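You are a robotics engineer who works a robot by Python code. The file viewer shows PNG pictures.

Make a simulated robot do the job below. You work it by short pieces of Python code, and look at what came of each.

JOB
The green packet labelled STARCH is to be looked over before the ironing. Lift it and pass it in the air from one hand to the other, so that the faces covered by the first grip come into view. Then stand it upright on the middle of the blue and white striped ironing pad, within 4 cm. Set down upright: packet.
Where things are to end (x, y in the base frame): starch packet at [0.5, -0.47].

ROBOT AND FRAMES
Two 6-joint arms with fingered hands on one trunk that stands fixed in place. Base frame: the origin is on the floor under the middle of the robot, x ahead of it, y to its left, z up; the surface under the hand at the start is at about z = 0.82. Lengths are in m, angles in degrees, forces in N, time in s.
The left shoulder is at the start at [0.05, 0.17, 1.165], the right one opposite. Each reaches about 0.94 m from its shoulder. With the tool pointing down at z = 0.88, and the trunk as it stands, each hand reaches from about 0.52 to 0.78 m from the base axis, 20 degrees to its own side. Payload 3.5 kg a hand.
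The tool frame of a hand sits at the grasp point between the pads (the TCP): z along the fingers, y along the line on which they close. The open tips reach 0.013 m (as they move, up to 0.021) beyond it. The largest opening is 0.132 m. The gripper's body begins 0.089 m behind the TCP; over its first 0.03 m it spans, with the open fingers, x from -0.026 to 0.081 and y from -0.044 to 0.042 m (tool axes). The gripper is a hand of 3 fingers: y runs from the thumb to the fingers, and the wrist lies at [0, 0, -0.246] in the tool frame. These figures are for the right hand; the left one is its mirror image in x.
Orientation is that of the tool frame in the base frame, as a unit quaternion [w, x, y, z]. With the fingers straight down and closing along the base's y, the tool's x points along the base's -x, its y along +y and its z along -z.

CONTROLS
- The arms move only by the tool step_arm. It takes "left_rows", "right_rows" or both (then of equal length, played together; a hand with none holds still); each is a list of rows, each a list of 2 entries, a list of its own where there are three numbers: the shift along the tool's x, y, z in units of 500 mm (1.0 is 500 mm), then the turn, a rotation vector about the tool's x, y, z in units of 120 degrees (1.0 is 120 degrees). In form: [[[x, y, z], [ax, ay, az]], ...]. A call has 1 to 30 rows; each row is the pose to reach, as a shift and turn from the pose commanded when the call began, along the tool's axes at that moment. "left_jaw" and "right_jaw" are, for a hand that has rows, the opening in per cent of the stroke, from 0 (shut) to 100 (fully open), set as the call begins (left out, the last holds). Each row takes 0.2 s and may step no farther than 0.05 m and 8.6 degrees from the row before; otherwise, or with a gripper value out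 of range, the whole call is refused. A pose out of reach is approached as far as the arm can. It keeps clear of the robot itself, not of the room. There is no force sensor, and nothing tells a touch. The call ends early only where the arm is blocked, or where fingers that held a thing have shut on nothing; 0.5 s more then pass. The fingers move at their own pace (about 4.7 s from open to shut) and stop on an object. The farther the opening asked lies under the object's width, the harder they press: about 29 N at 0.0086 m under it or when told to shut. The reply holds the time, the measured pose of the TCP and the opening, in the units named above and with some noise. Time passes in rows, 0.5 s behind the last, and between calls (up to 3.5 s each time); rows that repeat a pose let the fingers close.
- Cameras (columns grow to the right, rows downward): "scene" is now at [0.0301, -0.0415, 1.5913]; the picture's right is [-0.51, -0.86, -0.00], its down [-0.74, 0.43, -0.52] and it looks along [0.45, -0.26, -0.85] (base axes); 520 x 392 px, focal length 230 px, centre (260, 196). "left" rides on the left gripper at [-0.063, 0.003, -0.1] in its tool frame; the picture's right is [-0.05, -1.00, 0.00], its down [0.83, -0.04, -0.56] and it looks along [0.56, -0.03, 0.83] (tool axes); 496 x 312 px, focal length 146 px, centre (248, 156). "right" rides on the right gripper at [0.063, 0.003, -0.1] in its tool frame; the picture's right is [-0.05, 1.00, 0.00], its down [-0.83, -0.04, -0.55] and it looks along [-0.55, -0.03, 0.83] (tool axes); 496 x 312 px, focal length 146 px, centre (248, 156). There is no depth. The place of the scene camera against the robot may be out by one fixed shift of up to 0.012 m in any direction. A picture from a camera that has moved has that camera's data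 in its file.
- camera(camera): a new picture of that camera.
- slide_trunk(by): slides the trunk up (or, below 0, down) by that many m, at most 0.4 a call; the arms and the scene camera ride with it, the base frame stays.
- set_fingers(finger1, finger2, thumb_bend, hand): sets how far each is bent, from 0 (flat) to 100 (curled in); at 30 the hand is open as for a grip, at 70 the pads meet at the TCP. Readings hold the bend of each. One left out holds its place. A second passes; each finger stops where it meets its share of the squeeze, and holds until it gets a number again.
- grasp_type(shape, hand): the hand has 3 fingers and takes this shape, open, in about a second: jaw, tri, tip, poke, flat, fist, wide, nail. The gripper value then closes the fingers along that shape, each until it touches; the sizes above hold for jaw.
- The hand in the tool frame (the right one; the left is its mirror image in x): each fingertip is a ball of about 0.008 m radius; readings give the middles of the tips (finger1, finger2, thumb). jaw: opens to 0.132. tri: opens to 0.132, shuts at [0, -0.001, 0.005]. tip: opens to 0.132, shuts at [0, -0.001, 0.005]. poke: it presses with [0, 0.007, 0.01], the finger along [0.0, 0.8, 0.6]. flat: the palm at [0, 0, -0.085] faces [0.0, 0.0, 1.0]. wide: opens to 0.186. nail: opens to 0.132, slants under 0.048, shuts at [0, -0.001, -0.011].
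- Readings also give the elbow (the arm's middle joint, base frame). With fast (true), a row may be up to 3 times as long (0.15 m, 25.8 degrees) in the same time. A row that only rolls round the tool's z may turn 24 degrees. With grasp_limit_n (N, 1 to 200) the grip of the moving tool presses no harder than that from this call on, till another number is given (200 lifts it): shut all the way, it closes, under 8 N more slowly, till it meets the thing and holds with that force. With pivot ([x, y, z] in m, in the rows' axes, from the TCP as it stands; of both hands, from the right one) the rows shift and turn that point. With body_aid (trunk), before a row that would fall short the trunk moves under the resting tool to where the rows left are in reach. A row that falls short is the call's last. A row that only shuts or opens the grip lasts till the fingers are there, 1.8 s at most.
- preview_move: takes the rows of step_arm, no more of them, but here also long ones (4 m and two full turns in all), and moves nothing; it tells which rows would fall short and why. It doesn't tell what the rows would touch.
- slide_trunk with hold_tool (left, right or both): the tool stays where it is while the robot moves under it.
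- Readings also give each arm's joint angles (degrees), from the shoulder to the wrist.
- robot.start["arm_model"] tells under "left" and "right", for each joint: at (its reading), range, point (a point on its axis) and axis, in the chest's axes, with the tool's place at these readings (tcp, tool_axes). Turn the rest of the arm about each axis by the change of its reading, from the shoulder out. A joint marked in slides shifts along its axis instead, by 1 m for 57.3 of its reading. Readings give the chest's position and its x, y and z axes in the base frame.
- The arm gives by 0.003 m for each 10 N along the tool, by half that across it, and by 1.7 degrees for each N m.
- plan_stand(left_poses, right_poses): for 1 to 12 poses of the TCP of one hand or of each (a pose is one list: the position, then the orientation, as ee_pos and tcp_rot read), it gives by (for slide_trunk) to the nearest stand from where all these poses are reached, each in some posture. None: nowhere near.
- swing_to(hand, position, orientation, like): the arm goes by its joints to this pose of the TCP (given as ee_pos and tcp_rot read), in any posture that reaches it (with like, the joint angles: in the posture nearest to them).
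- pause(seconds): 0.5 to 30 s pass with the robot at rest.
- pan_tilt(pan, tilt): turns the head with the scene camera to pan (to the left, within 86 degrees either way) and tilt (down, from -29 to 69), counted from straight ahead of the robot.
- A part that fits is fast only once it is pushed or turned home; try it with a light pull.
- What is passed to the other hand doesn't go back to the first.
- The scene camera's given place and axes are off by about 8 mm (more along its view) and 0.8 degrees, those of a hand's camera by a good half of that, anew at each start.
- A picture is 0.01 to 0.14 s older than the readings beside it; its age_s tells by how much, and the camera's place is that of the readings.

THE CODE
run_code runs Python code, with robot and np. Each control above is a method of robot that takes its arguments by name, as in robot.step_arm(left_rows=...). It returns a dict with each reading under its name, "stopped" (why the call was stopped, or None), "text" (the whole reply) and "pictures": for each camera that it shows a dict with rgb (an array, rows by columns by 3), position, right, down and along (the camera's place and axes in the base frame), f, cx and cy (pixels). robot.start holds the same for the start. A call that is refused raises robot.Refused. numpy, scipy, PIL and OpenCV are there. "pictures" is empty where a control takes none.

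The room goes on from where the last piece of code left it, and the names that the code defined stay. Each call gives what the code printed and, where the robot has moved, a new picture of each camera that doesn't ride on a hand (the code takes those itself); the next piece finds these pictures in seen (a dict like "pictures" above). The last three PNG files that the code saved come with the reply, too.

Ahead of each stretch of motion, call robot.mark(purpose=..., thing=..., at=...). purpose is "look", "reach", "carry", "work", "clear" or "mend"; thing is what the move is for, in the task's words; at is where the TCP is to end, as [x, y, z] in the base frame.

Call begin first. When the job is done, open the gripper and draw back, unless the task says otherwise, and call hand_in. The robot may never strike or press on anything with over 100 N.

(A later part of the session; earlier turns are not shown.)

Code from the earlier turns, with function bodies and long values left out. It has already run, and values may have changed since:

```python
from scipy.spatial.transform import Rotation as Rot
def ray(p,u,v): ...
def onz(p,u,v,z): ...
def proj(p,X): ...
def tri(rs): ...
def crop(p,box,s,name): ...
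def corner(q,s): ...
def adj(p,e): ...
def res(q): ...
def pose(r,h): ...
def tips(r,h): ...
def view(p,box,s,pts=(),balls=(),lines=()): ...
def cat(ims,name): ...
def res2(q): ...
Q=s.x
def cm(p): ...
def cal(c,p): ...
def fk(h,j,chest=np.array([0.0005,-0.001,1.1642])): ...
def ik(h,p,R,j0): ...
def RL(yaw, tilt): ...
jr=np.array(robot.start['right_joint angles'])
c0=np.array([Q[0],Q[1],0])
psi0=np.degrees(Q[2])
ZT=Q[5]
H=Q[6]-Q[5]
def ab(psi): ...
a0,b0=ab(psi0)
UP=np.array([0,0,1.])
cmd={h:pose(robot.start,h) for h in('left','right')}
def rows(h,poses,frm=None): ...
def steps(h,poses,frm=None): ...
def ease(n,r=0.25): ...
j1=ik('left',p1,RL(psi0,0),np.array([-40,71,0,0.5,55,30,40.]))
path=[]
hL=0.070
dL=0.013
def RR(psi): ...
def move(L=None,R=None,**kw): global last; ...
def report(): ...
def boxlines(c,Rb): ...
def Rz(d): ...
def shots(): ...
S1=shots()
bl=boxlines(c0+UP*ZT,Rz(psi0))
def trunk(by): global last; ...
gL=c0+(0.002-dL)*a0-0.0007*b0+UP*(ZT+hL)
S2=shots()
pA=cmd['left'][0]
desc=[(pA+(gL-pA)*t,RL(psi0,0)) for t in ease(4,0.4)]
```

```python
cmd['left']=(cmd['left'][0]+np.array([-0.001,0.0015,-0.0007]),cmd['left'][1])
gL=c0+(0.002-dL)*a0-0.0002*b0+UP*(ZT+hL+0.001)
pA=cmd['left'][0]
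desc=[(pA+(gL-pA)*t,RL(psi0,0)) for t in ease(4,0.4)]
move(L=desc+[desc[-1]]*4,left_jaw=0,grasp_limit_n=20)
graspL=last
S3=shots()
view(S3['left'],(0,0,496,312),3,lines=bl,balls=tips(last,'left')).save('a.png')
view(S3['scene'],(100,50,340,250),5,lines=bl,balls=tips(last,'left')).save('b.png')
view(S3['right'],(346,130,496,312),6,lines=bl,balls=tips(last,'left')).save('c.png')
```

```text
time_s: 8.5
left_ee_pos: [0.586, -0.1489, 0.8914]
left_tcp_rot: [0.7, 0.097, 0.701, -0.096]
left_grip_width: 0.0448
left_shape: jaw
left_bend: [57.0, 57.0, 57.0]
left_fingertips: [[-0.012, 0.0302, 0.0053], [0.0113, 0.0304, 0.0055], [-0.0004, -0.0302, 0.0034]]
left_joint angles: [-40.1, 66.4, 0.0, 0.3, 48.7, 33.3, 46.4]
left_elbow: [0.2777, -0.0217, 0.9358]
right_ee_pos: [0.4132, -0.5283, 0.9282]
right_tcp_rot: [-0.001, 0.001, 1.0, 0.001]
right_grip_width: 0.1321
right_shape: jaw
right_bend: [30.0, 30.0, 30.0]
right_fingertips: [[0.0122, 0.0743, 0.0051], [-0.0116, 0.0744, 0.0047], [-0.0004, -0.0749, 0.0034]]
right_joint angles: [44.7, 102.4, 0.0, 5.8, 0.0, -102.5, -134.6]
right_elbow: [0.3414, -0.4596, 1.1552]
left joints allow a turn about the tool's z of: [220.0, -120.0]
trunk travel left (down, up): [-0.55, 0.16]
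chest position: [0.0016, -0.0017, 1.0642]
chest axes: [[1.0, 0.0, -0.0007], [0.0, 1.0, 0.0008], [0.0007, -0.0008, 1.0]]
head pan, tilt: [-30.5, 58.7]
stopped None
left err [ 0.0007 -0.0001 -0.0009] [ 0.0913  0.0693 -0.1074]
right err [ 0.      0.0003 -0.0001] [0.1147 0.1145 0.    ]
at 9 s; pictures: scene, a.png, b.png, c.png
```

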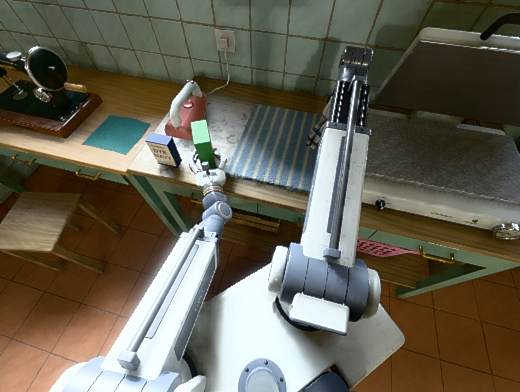

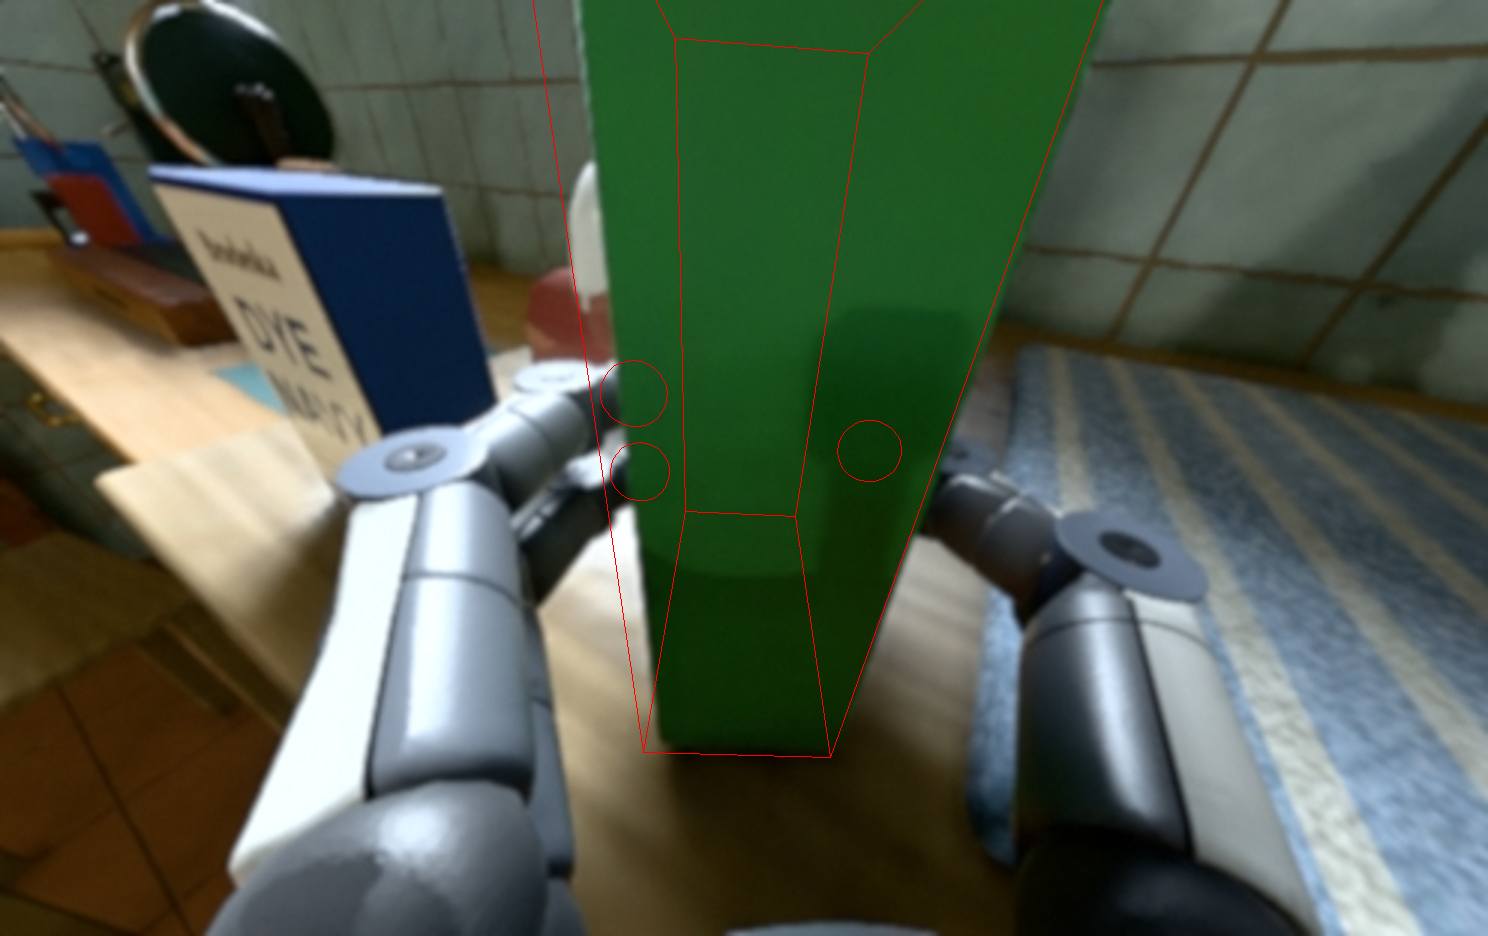

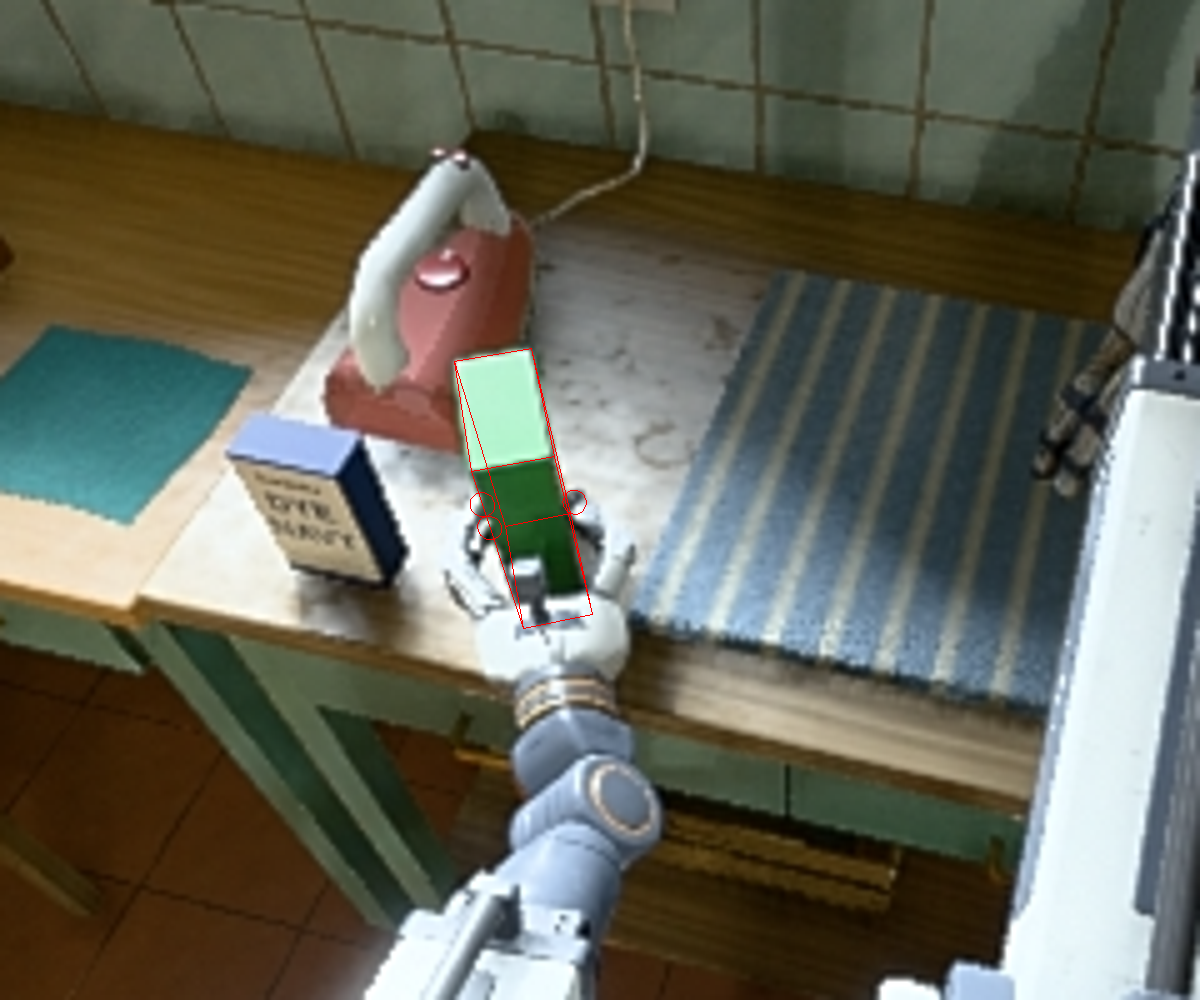

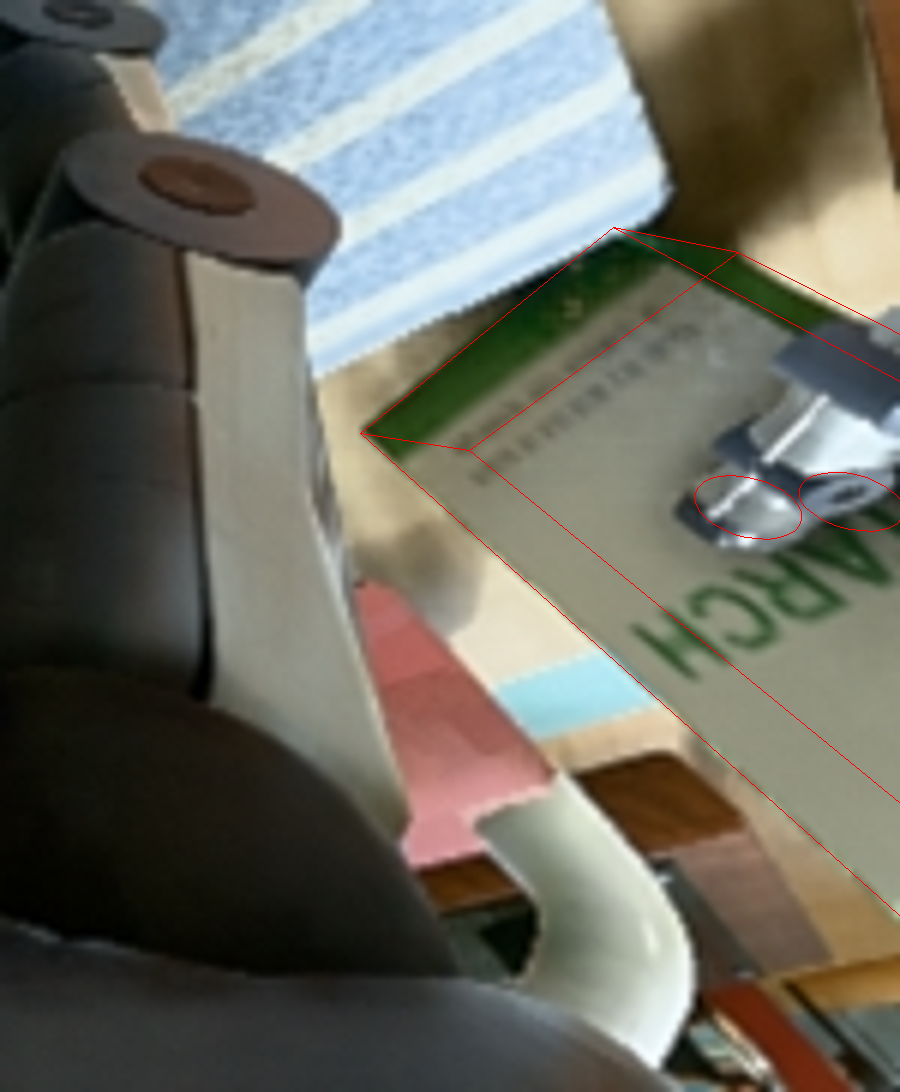

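```python
psiH=-46;aH,bH=ab(psiH);cH=np.array([0.578,-0.348,0]);hoL=cH-dL*aH+UP*(gL[2]+0.115)
pg,Rg=pose(graspL,'left');cb=c0+0.002*a0-0.0007*b0+UP*ZT
relL=(Rg.T@(cb-pg),Rg.T@Rz(psi0))
def boxin(r,h,rel):
    p,R=pose(r,h);return p+R@rel[0],R@rel[1]
robot.mark(purpose='carry',thing='green packet labelled STARCH',at=hoL.tolist())
trunk(0.10)
Q[4]=0.048;Q[3]=0.099
S4=shots();bl=boxlines(*boxin(last,'left',relL))
view(S4['left'],(0,0,496,312),3,lines=bl,balls=tips(last,'left')).save('a.png')
view(S4['scene'],(100,50,340,250),5,lines=bl,balls=tips(last,'left')).save('b.png')
view(S4['right'],(346,130,496,312),6,lines=bl,balls=tips(last,'left')).save('c.png')
```

```text
time_s: 10.3
left_ee_pos: [0.5864, -0.148, 0.9918]
left_tcp_rot: [0.699, 0.097, 0.702, -0.096]
left_grip_width: 0.0448
left_shape: jaw
left_bend: [57.0, 57.0, 57.0]
left_fingertips: [[-0.012, 0.0302, 0.0053], [0.0113, 0.0304, 0.0055], [-0.0004, -0.0302, 0.0034]]
left_joint angles: [-40.1, 66.5, 0.0, 0.3, 48.9, 33.2, 46.2]
left_elbow: [0.2789, -0.0221, 1.0344]
right_ee_pos: [0.4123, -0.5289, 1.0279]
right_tcp_rot: [-0.001, 0.001, 1.0, 0.001]
right_grip_width: 0.1321
right_shape: jaw
right_bend: [30.0, 30.0, 30.0]
right_fingertips: [[0.0122, 0.0743, 0.0051], [-0.0116, 0.0744, 0.0047], [-0.0004, -0.0749, 0.0034]]
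right_joint angles: [44.6, 102.5, 0.0, 5.8, 0.0, -102.6, -134.6]
right_elbow: [0.3443, -0.4577, 1.2563]
trunk travel left (down, up): [-0.65, 0.06]
chest position: [0.001, -0.0004, 1.1625]
chest axes: [[1.0, 0.0, -0.0009], [0.0, 1.0, 0.0009], [0.0009, -0.0009, 1.0]]
head pan, tilt: [-30.5, 58.7]
stopped None
left err [ 0.0011  0.0008 -0.0005] [ 0.1132  0.2299 -0.1074]
right err [-0.0009 -0.0003 -0.0004] [0.1147 0.1145 0.    ]
at 10 s; pictures: scene, a.png, b.png, c.png
```

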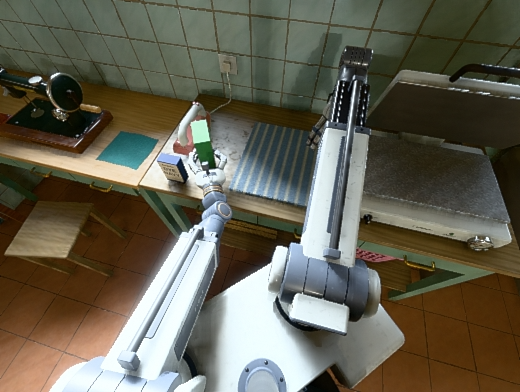

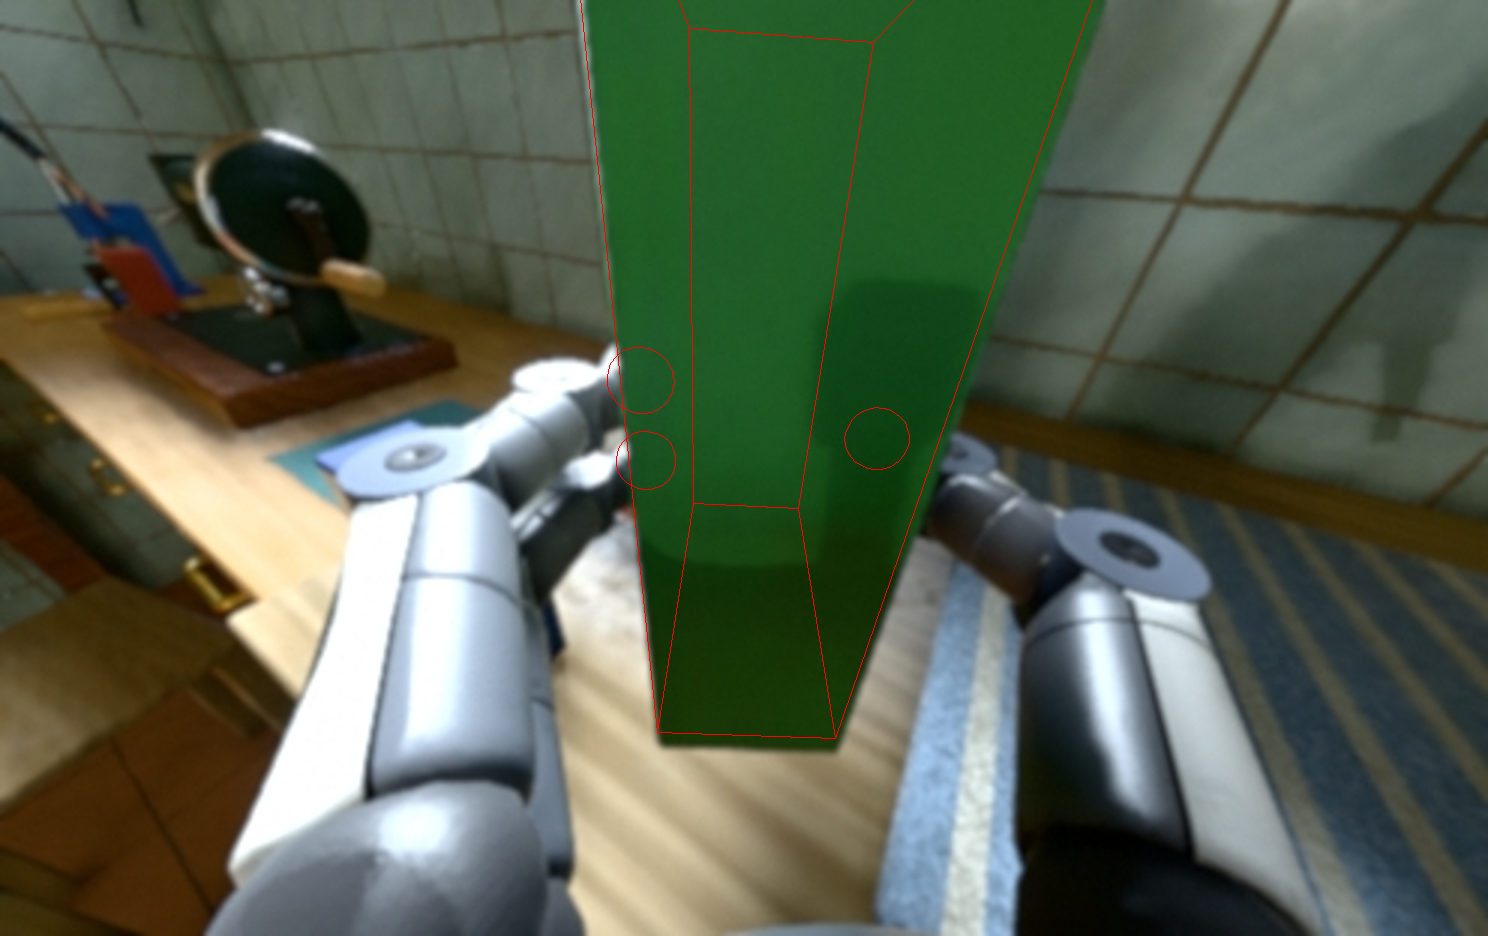

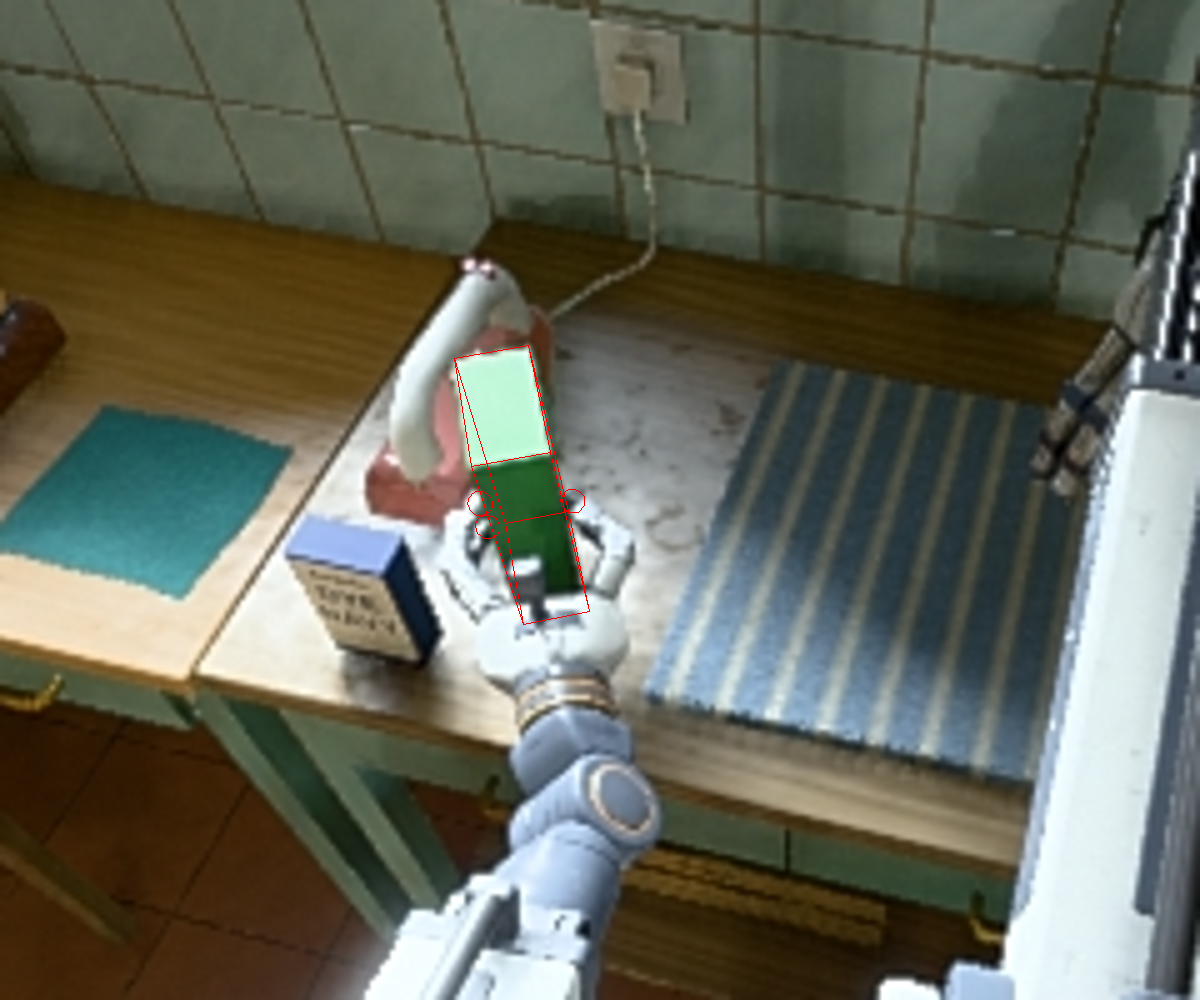

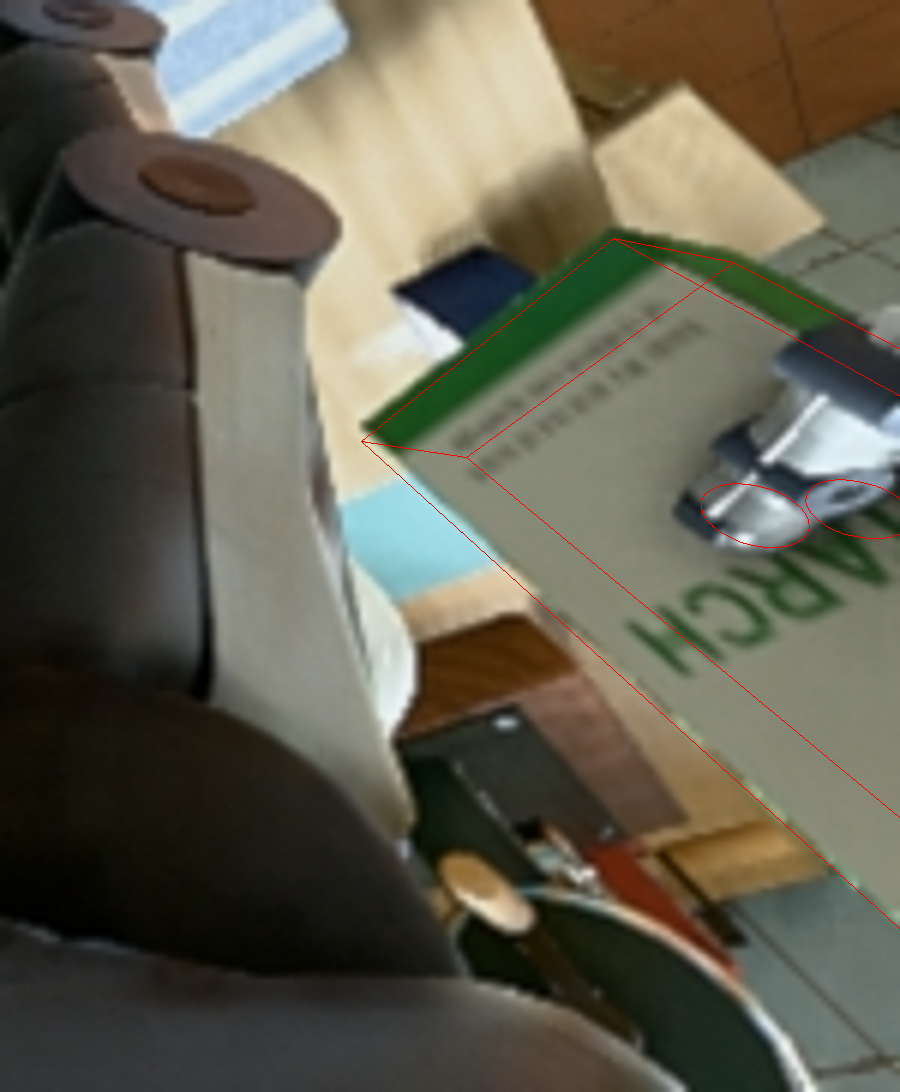

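```python
from scipy.spatial.transform import Slerp
def sl(R0,R1,t):return Slerp([0,1],Rot.from_matrix([R0,R1]))(min(t,1)).as_matrix()
def bez(Ps,t):
    Ps=[np.array(p,float) for p in Ps]
    while len(Ps)>1:Ps=[Ps[i]*(1-t)+Ps[i+1]*t for i in range(len(Ps)-1)]
    return Ps[0]
RH=RL(psiH,0)
cbH=hoL+RH@relL[0];topH=cbH+UP*H;print(topH)
preR=topH+UP*0.034
T=ease(12,0.35)
pl,Rl=cmd['left'];pr,Rr=cmd['right']
Lp=[(bez([pl,(pl+hoL)/2+np.array([0.01,0,0]),hoL],t),sl(Rl,RH,t)) for t in T]
Rp=[(bez([pr,np.r_[(pr+0.35*(preR-pr))[:2],preR[2]+0.01],preR],t),sl(Rr,RR(psiH),t)) for t in T]
print(steps('left',Lp),steps('right',Rp))
pv=robot.preview_move(left_rows=rows('left',Lp),right_rows=rows('right',Rp))['text'];print(pv)
if pv.startswith('every row'):
    robot.mark(purpose='carry',thing='green packet labelled STARCH',at=hoL.tolist())
    move(L=Lp,R=Rp)
    S5=shots();bl=boxlines(*boxin(last,'left',relL));bs=tips(last,'left')+tips(last,'right')
    view(S5['left'],(0,0,496,312),3,lines=bl,balls=bs).save('a.png')
    view(S5['scene'],(150,30,390,230),5,lines=bl,balls=bs).save('b.png')
    view(S5['right'],(0,0,496,312),3,lines=bl,balls=bs).save('c.png')
```

```text
[ 0.5771 -0.348   1.0937]
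(np.float64(0.02136654452861485), np.float64(3.3886961094969497)) (np.float64(0.03080310378626696), np.float64(4.914215552124879))
every row is in reach
left fingertips at the last pose, as now bent (base frame): [[0.594, -0.32, 1.02], [0.594, -0.32, 0.996], [0.551, -0.361, 1.008]]
right fingertips at the last pose, as now bent (base frame): [[0.515, -0.302, 1.125], [0.533, -0.285, 1.125], [0.628, -0.4, 1.126]]
time_s: 13.7
left_ee_pos: [0.5693, -0.3364, 1.0081]
left_tcp_rot: [0.649, 0.278, 0.653, -0.274]
left_grip_width: 0.0448
left_shape: jaw
left_bend: [57.0, 57.0, 57.0]
left_fingertips: [[-0.012, 0.0302, 0.0053], [0.0113, 0.0304, 0.0055], [-0.0004, -0.0302, 0.0034]]
left_joint angles: [-43.5, 72.4, 0.0, 4.7, -8.1, 17.4, 97.5]
left_elbow: [0.3283, -0.0915, 1.0415]
right_ee_pos: [0.5764, -0.3463, 1.1294]
right_tcp_rot: [-0.001, -0.376, 0.927, 0.002]
right_grip_width: 0.1321
right_shape: jaw
right_bend: [30.0, 30.0, 30.0]
right_fingertips: [[0.0122, 0.0743, 0.0051], [-0.0116, 0.0744, 0.0047], [-0.0004, -0.0749, 0.0034]]
right_joint angles: [18.5, 111.1, 0.0, 10.0, 0.0, -111.2, -152.7]
right_elbow: [0.4864, -0.3192, 1.3402]
left joints allow a turn about the tool's z of: [270.0, -70.0]
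right joints allow a turn about the tool's z of: [320.0, -20.0]
trunk travel left (down, up): [-0.65, 0.06]
chest position: [0.0011, -0.0003, 1.1625]
chest axes: [[1.0, 0.0, -0.001], [0.0, 1.0, 0.0008], [0.001, -0.0008, 1.0]]
head pan, tilt: [-30.5, 58.7]
stopped None
left err [0.0003 0.0022 0.0008] [0.425  0.1717 0.0497]
right err [-0.0007  0.0017  0.0017] [0.1695 0.192  0.1559]
at 14 s; pictures: scene, a.png, b.png, c.png
```

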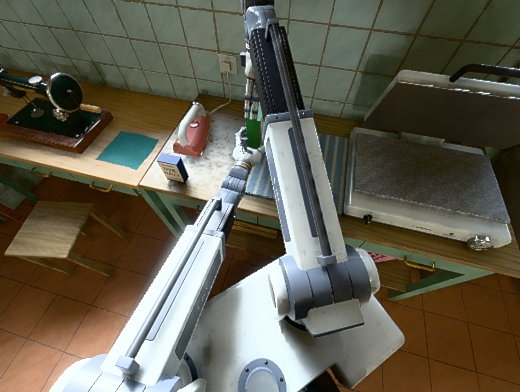

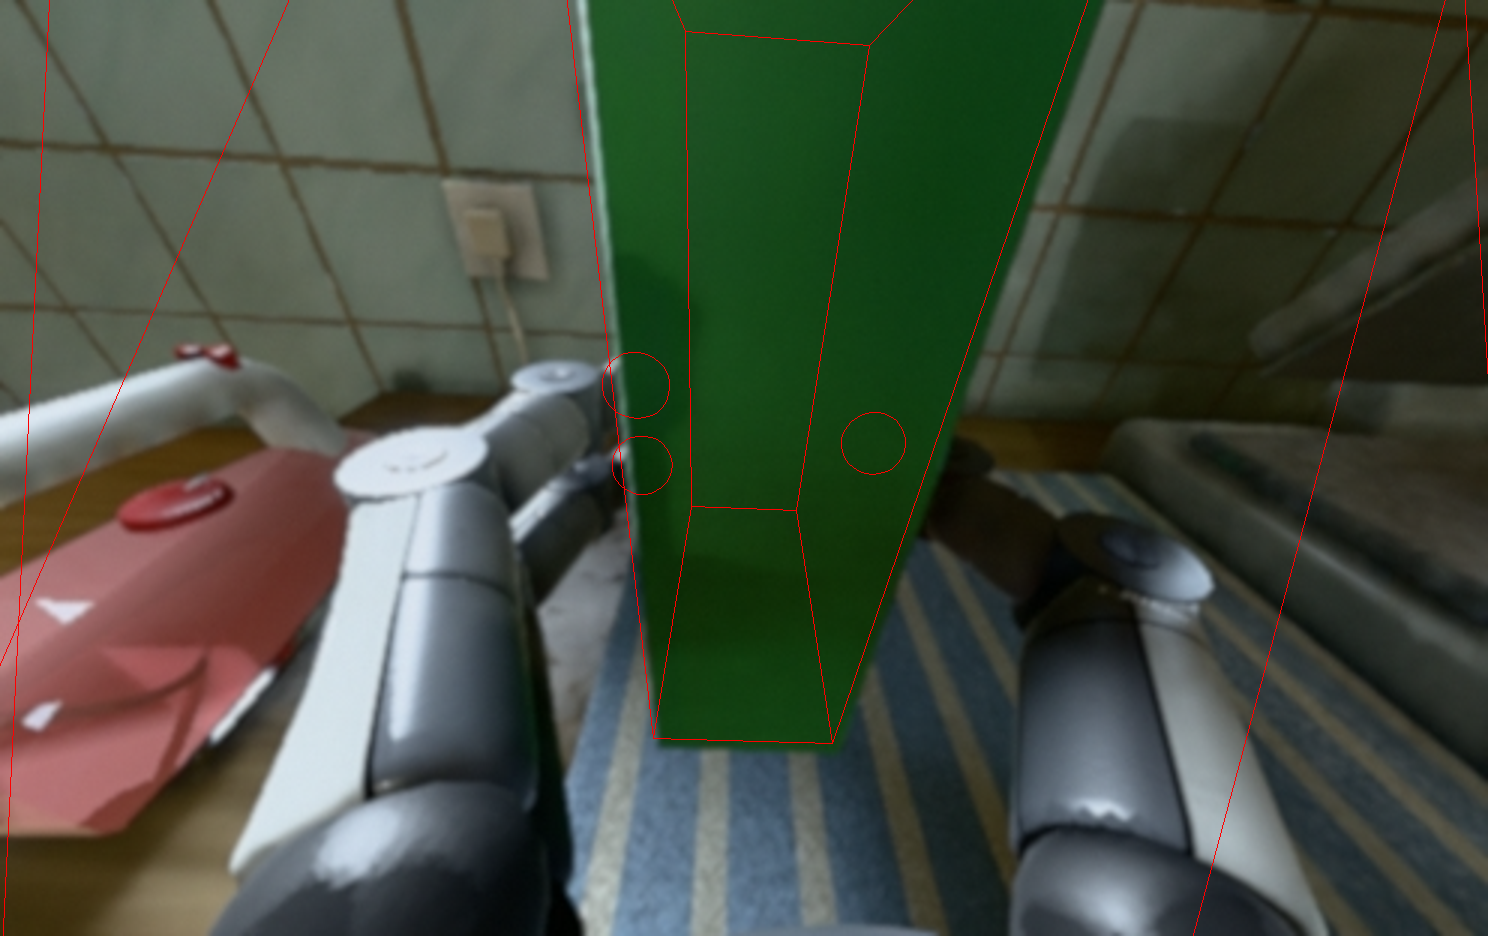

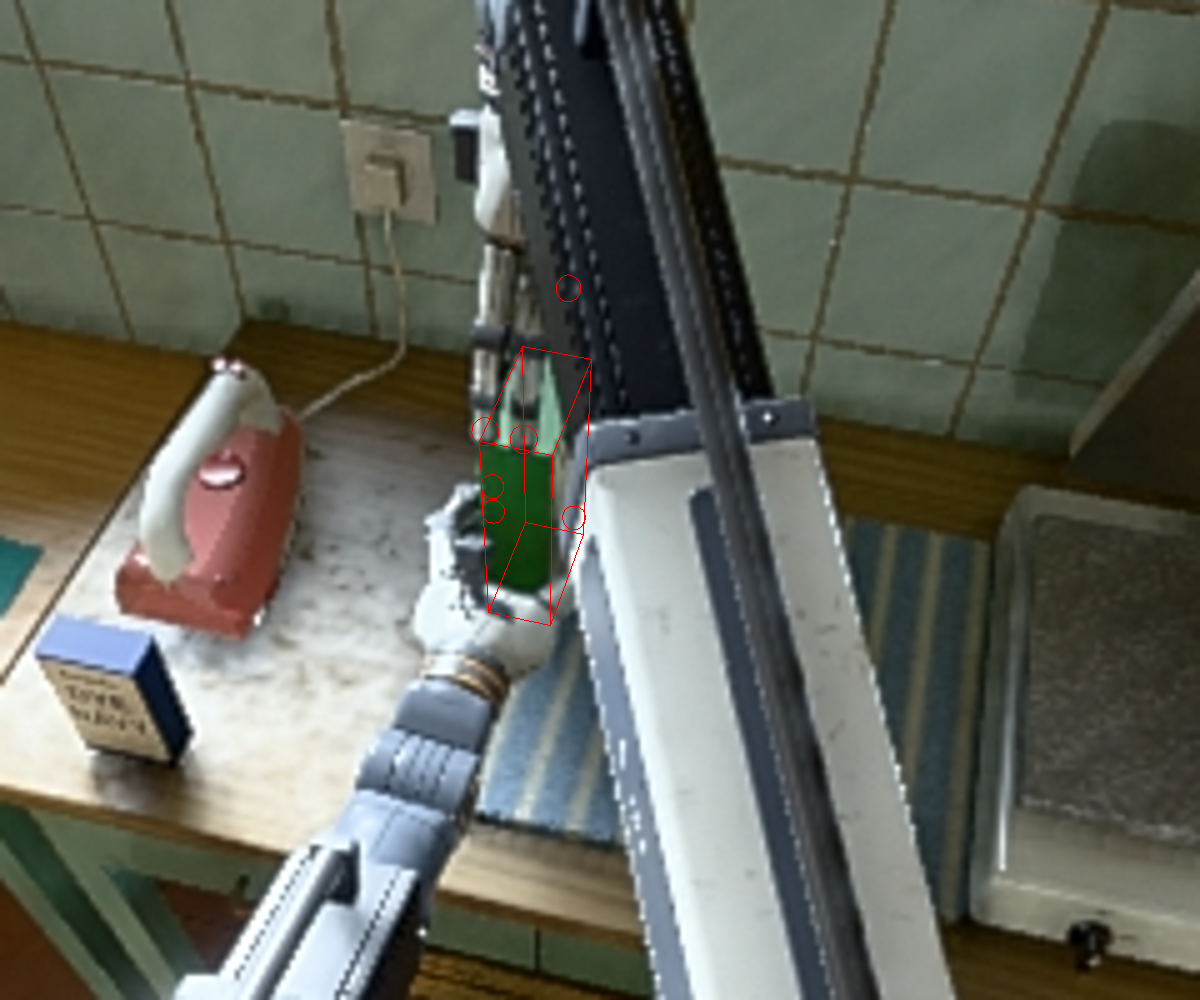

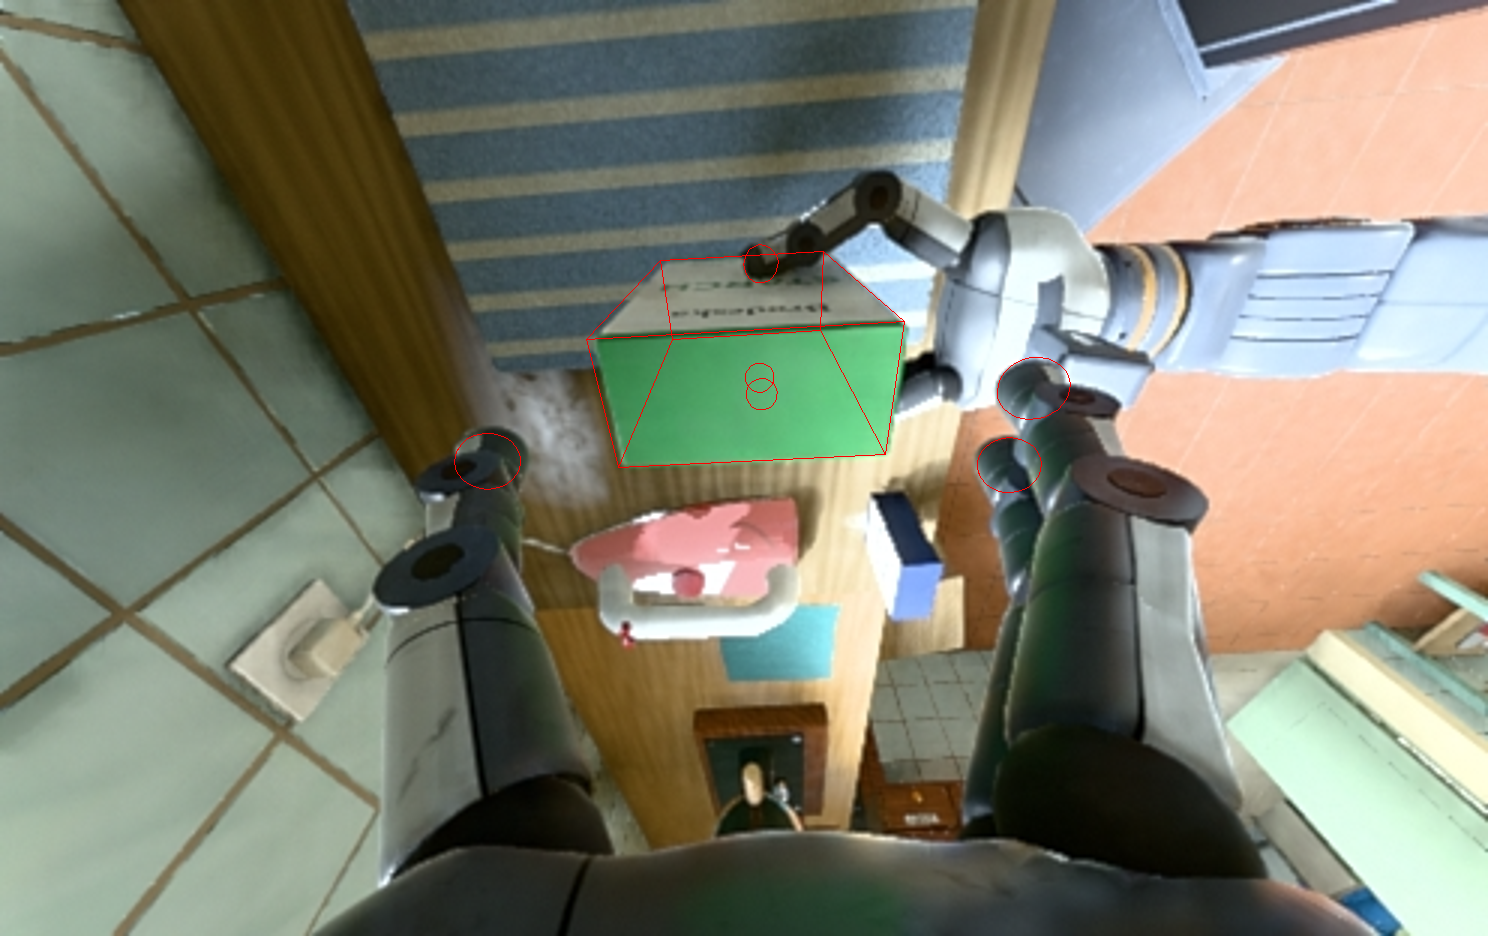

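```python
cbn,Rbn=boxin(last,'left',relL);top=cbn+Rbn[:,2]*H
cs=np.array([onz(S5['right'],u/3,v/3,top[2]) for u,v in [(596,338),(904,323),(886,454),(621,467)]])
print(cs,cs.mean(0),top,np.linalg.norm(cs-np.roll(cs,1,0),axis=1))
pn,Rn=pose(last,'right')
print('top in tool',Rn.T@(cs.mean(0)-pn),Rn.T@(top-pn))
lc=[Rn.T@(onz(S5['right'],u/3,v/3,z)-pn) for u,v,z in [(1062,347,1.088),(1042,326,1.05)]];print('left cam in right tool',lc)
if min(l[1] for l in lc)>0.09:
    d=(cs.mean(0)+top)/2-UP*0.020-pn
    pr=cmd['right'][0];gR=pr+d
    robot.mark(purpose='reach',thing='green packet labelled STARCH',at=gR.tolist())
    move(R=[(pr+d*t,RR(psiH)) for t in ease(5,0.4)],right_jaw=86)
    S6=shots();bl=boxlines(*boxin(last,'left',relL));bs=tips(last,'left')+tips(last,'right')
    view(S6['left'],(0,0,496,312),3,lines=bl).save('a.png')
    view(S6['scene'],(150,30,390,230),5,lines=bl,balls=bs).save('b.png')
    view(S6['right'],(0,0,496,312),3,lines=bl,balls=bs).save('c.png')
```

```text
[[ 0.5922 -0.3963  1.0944]
 [ 0.5263 -0.327   1.0944]
 [ 0.5602 -0.2935  1.0944]
 [ 0.6283 -0.3644  1.0944]] [ 0.5768 -0.3453  1.0944] [ 0.5777 -0.3461  1.0944] [0.0482 0.0957 0.0477 0.0983]
top in tool [-0.001   0.0003  0.035 ] [-0.001  -0.0009  0.035 ]
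left cam in right tool [array([0.0096, 0.1051, 0.0419]), array([0.0049, 0.1216, 0.0799])]
time_s: 15.1
left_ee_pos: [0.5695, -0.3364, 1.0081]
left_tcp_rot: [0.649, 0.277, 0.653, -0.274]
left_grip_width: 0.0448
left_shape: jaw
left_bend: [57.0, 57.0, 57.0]
left_fingertips: [[-0.012, 0.0302, 0.0053], [0.0113, 0.0304, 0.0055], [-0.0004, -0.0302, 0.0034]]
left_joint angles: [-43.5, 72.4, 0.0, 4.7, -8.1, 17.4, 97.5]
left_elbow: [0.3276, -0.0951, 1.0396]
right_ee_pos: [0.5766, -0.3474, 1.076]
right_tcp_rot: [-0.002, -0.376, 0.927, 0.001]
right_grip_width: 0.1112
right_shape: jaw
right_bend: [37.0, 37.0, 36.0]
right_fingertips: [[0.0118, 0.0634, 0.0059], [-0.0123, 0.0632, 0.0062], [-0.0004, -0.0638, 0.0049]]
right_joint angles: [18.5, 106.1, 0.0, 9.0, 0.0, -106.3, -152.7]
right_elbow: [0.484, -0.3142, 1.2947]
right joints allow a turn about the tool's z of: [320.0, -20.0]
trunk travel left (down, up): [-0.65, 0.06]
chest position: [0.0012, -0.0004, 1.1625]
chest axes: [[1.0, 0.0, -0.0011], [0.0, 1.0, 0.0008], [0.0011, -0.0008, 1.0]]
head pan, tilt: [-30.5, 58.7]
stopped None
left err [0.0005 0.0022 0.0008] [0.3505 0.2034 0.1243]
right err [-0.0013  0.      0.0034] [0.0204 0.2553 0.1559]
at 15 s; pictures: scene, a.png, b.png, c.png
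```

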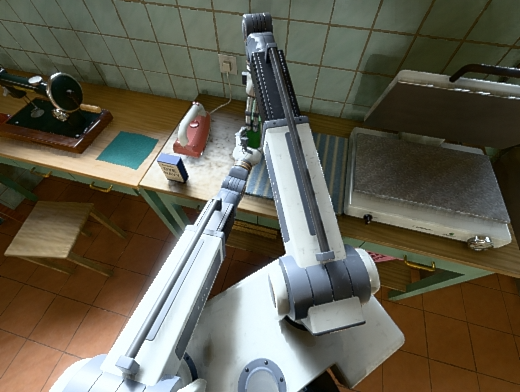

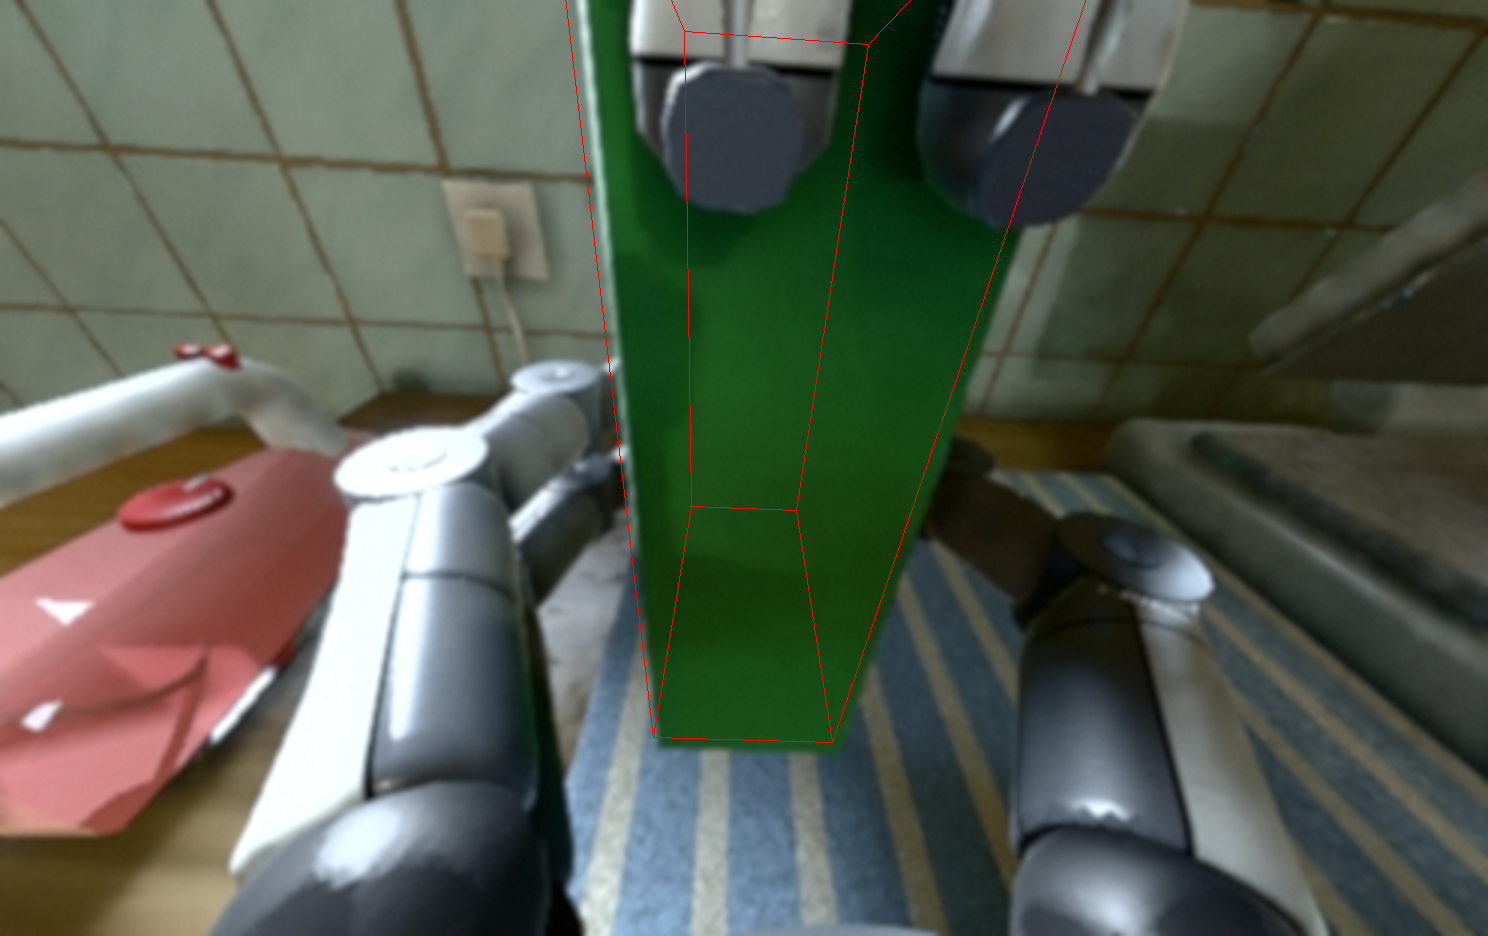

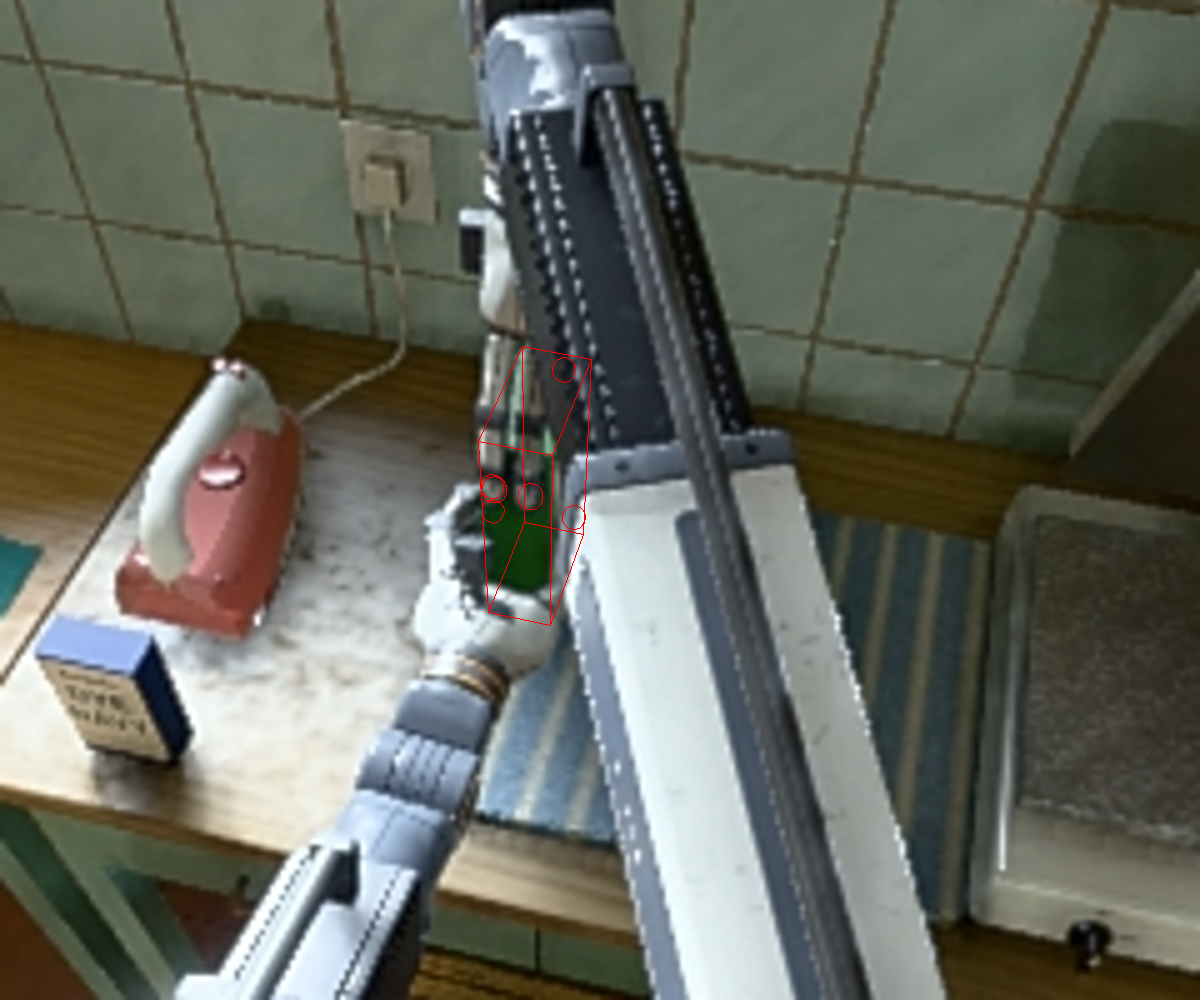

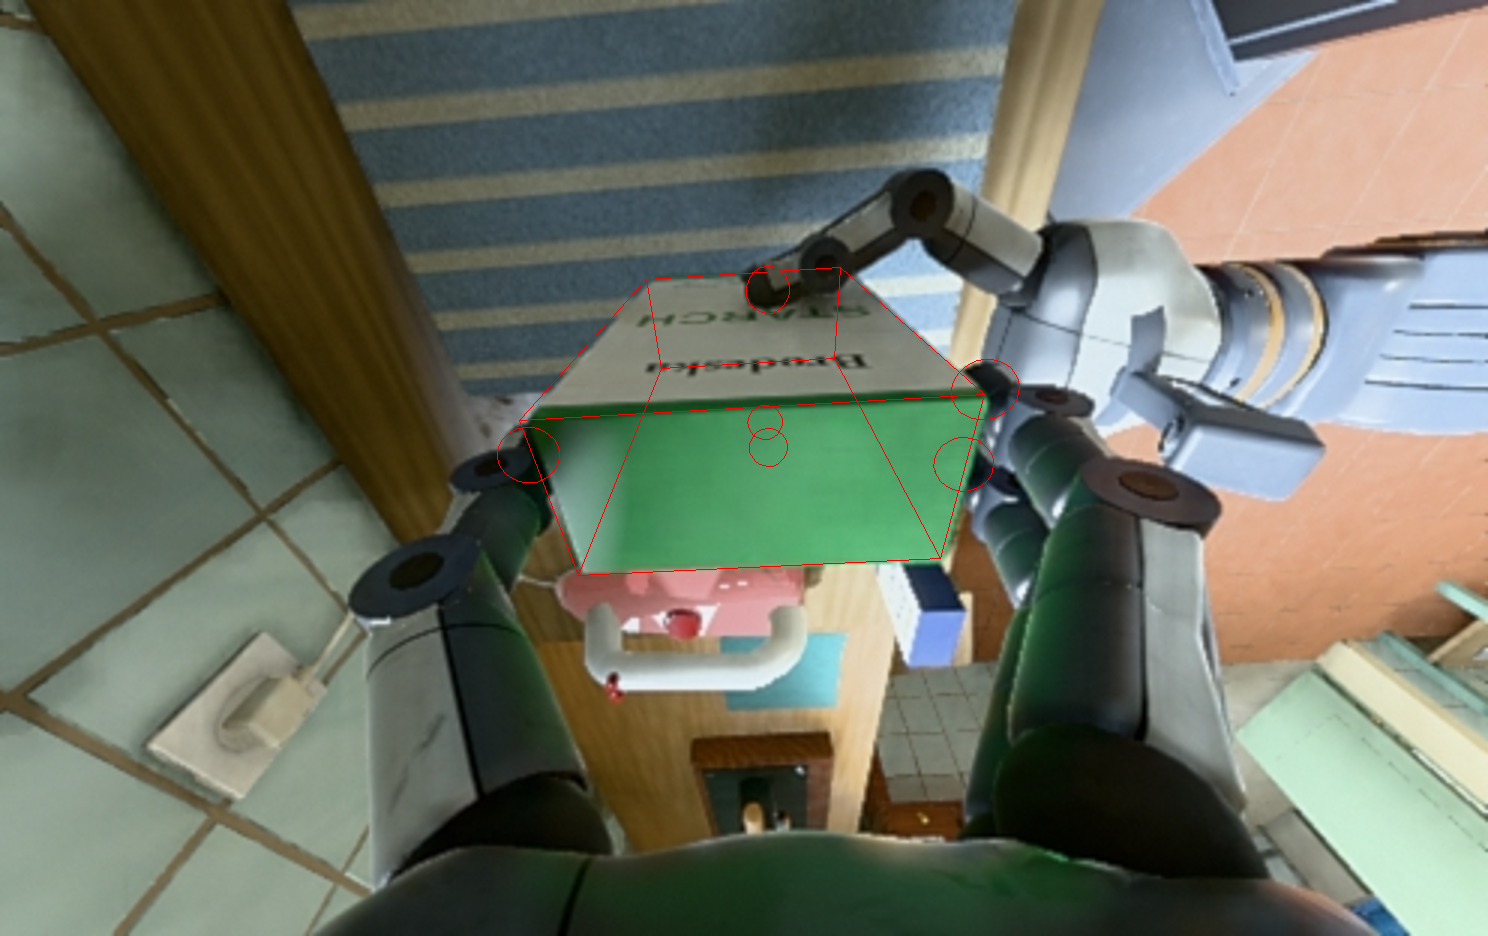

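```python
move(R=[cmd['right']],right_jaw=0,grasp_limit_n=20)
graspR=last
S7=shots();bl=boxlines(*boxin(last,'left',relL));bs=tips(last,'left')+tips(last,'right')
view(S7['left'],(0,0,496,312),3,lines=bl).save('a.png')
view(S7['right'],(0,0,496,312),3,lines=bl,balls=bs).save('c.png')
```

```text
time_s: 16.6
left_ee_pos: [0.5695, -0.3364, 1.0078]
left_tcp_rot: [0.649, 0.278, 0.654, -0.272]
left_grip_width: 0.0448
left_shape: jaw
left_bend: [57.0, 57.0, 57.0]
left_fingertips: [[-0.012, 0.0302, 0.0053], [0.0113, 0.0304, 0.0055], [-0.0004, -0.0302, 0.0034]]
left_joint angles: [-43.5, 72.4, 0.0, 4.7, -8.1, 17.3, 97.5]
left_elbow: [0.3256, -0.0916, 1.0422]
right_ee_pos: [0.5768, -0.3476, 1.0758]
right_tcp_rot: [-0.001, -0.376, 0.927, 0.002]
right_grip_width: 0.0944
right_shape: jaw
right_bend: [41.0, 41.0, 41.0]
right_fingertips: [[0.0118, 0.0545, 0.0065], [-0.0121, 0.0564, 0.0044], [0.0, -0.0551, 0.0054]]
right_joint angles: [18.5, 106.1, 0.0, 9.0, 0.0, -106.2, -152.7]
right_elbow: [0.4854, -0.3171, 1.2981]
right joints allow a turn about the tool's z of: [320.0, -20.0]
trunk travel left (down, up): [-0.65, 0.06]
chest position: [0.0012, -0.0004, 1.1625]
chest axes: [[1.0, 0.0, -0.0011], [0.0, 1.0, 0.0008], [0.0011, -0.0008, 1.0]]
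head pan, tilt: [-30.5, 58.7]
stopped None
left err [0.0005 0.0022 0.0005] [0.6058 0.183  0.2305]
right err [-0.0011 -0.0002  0.0032] [0.1695 0.192  0.1559]
at 17 s; pictures: scene, a.png, c.png
```

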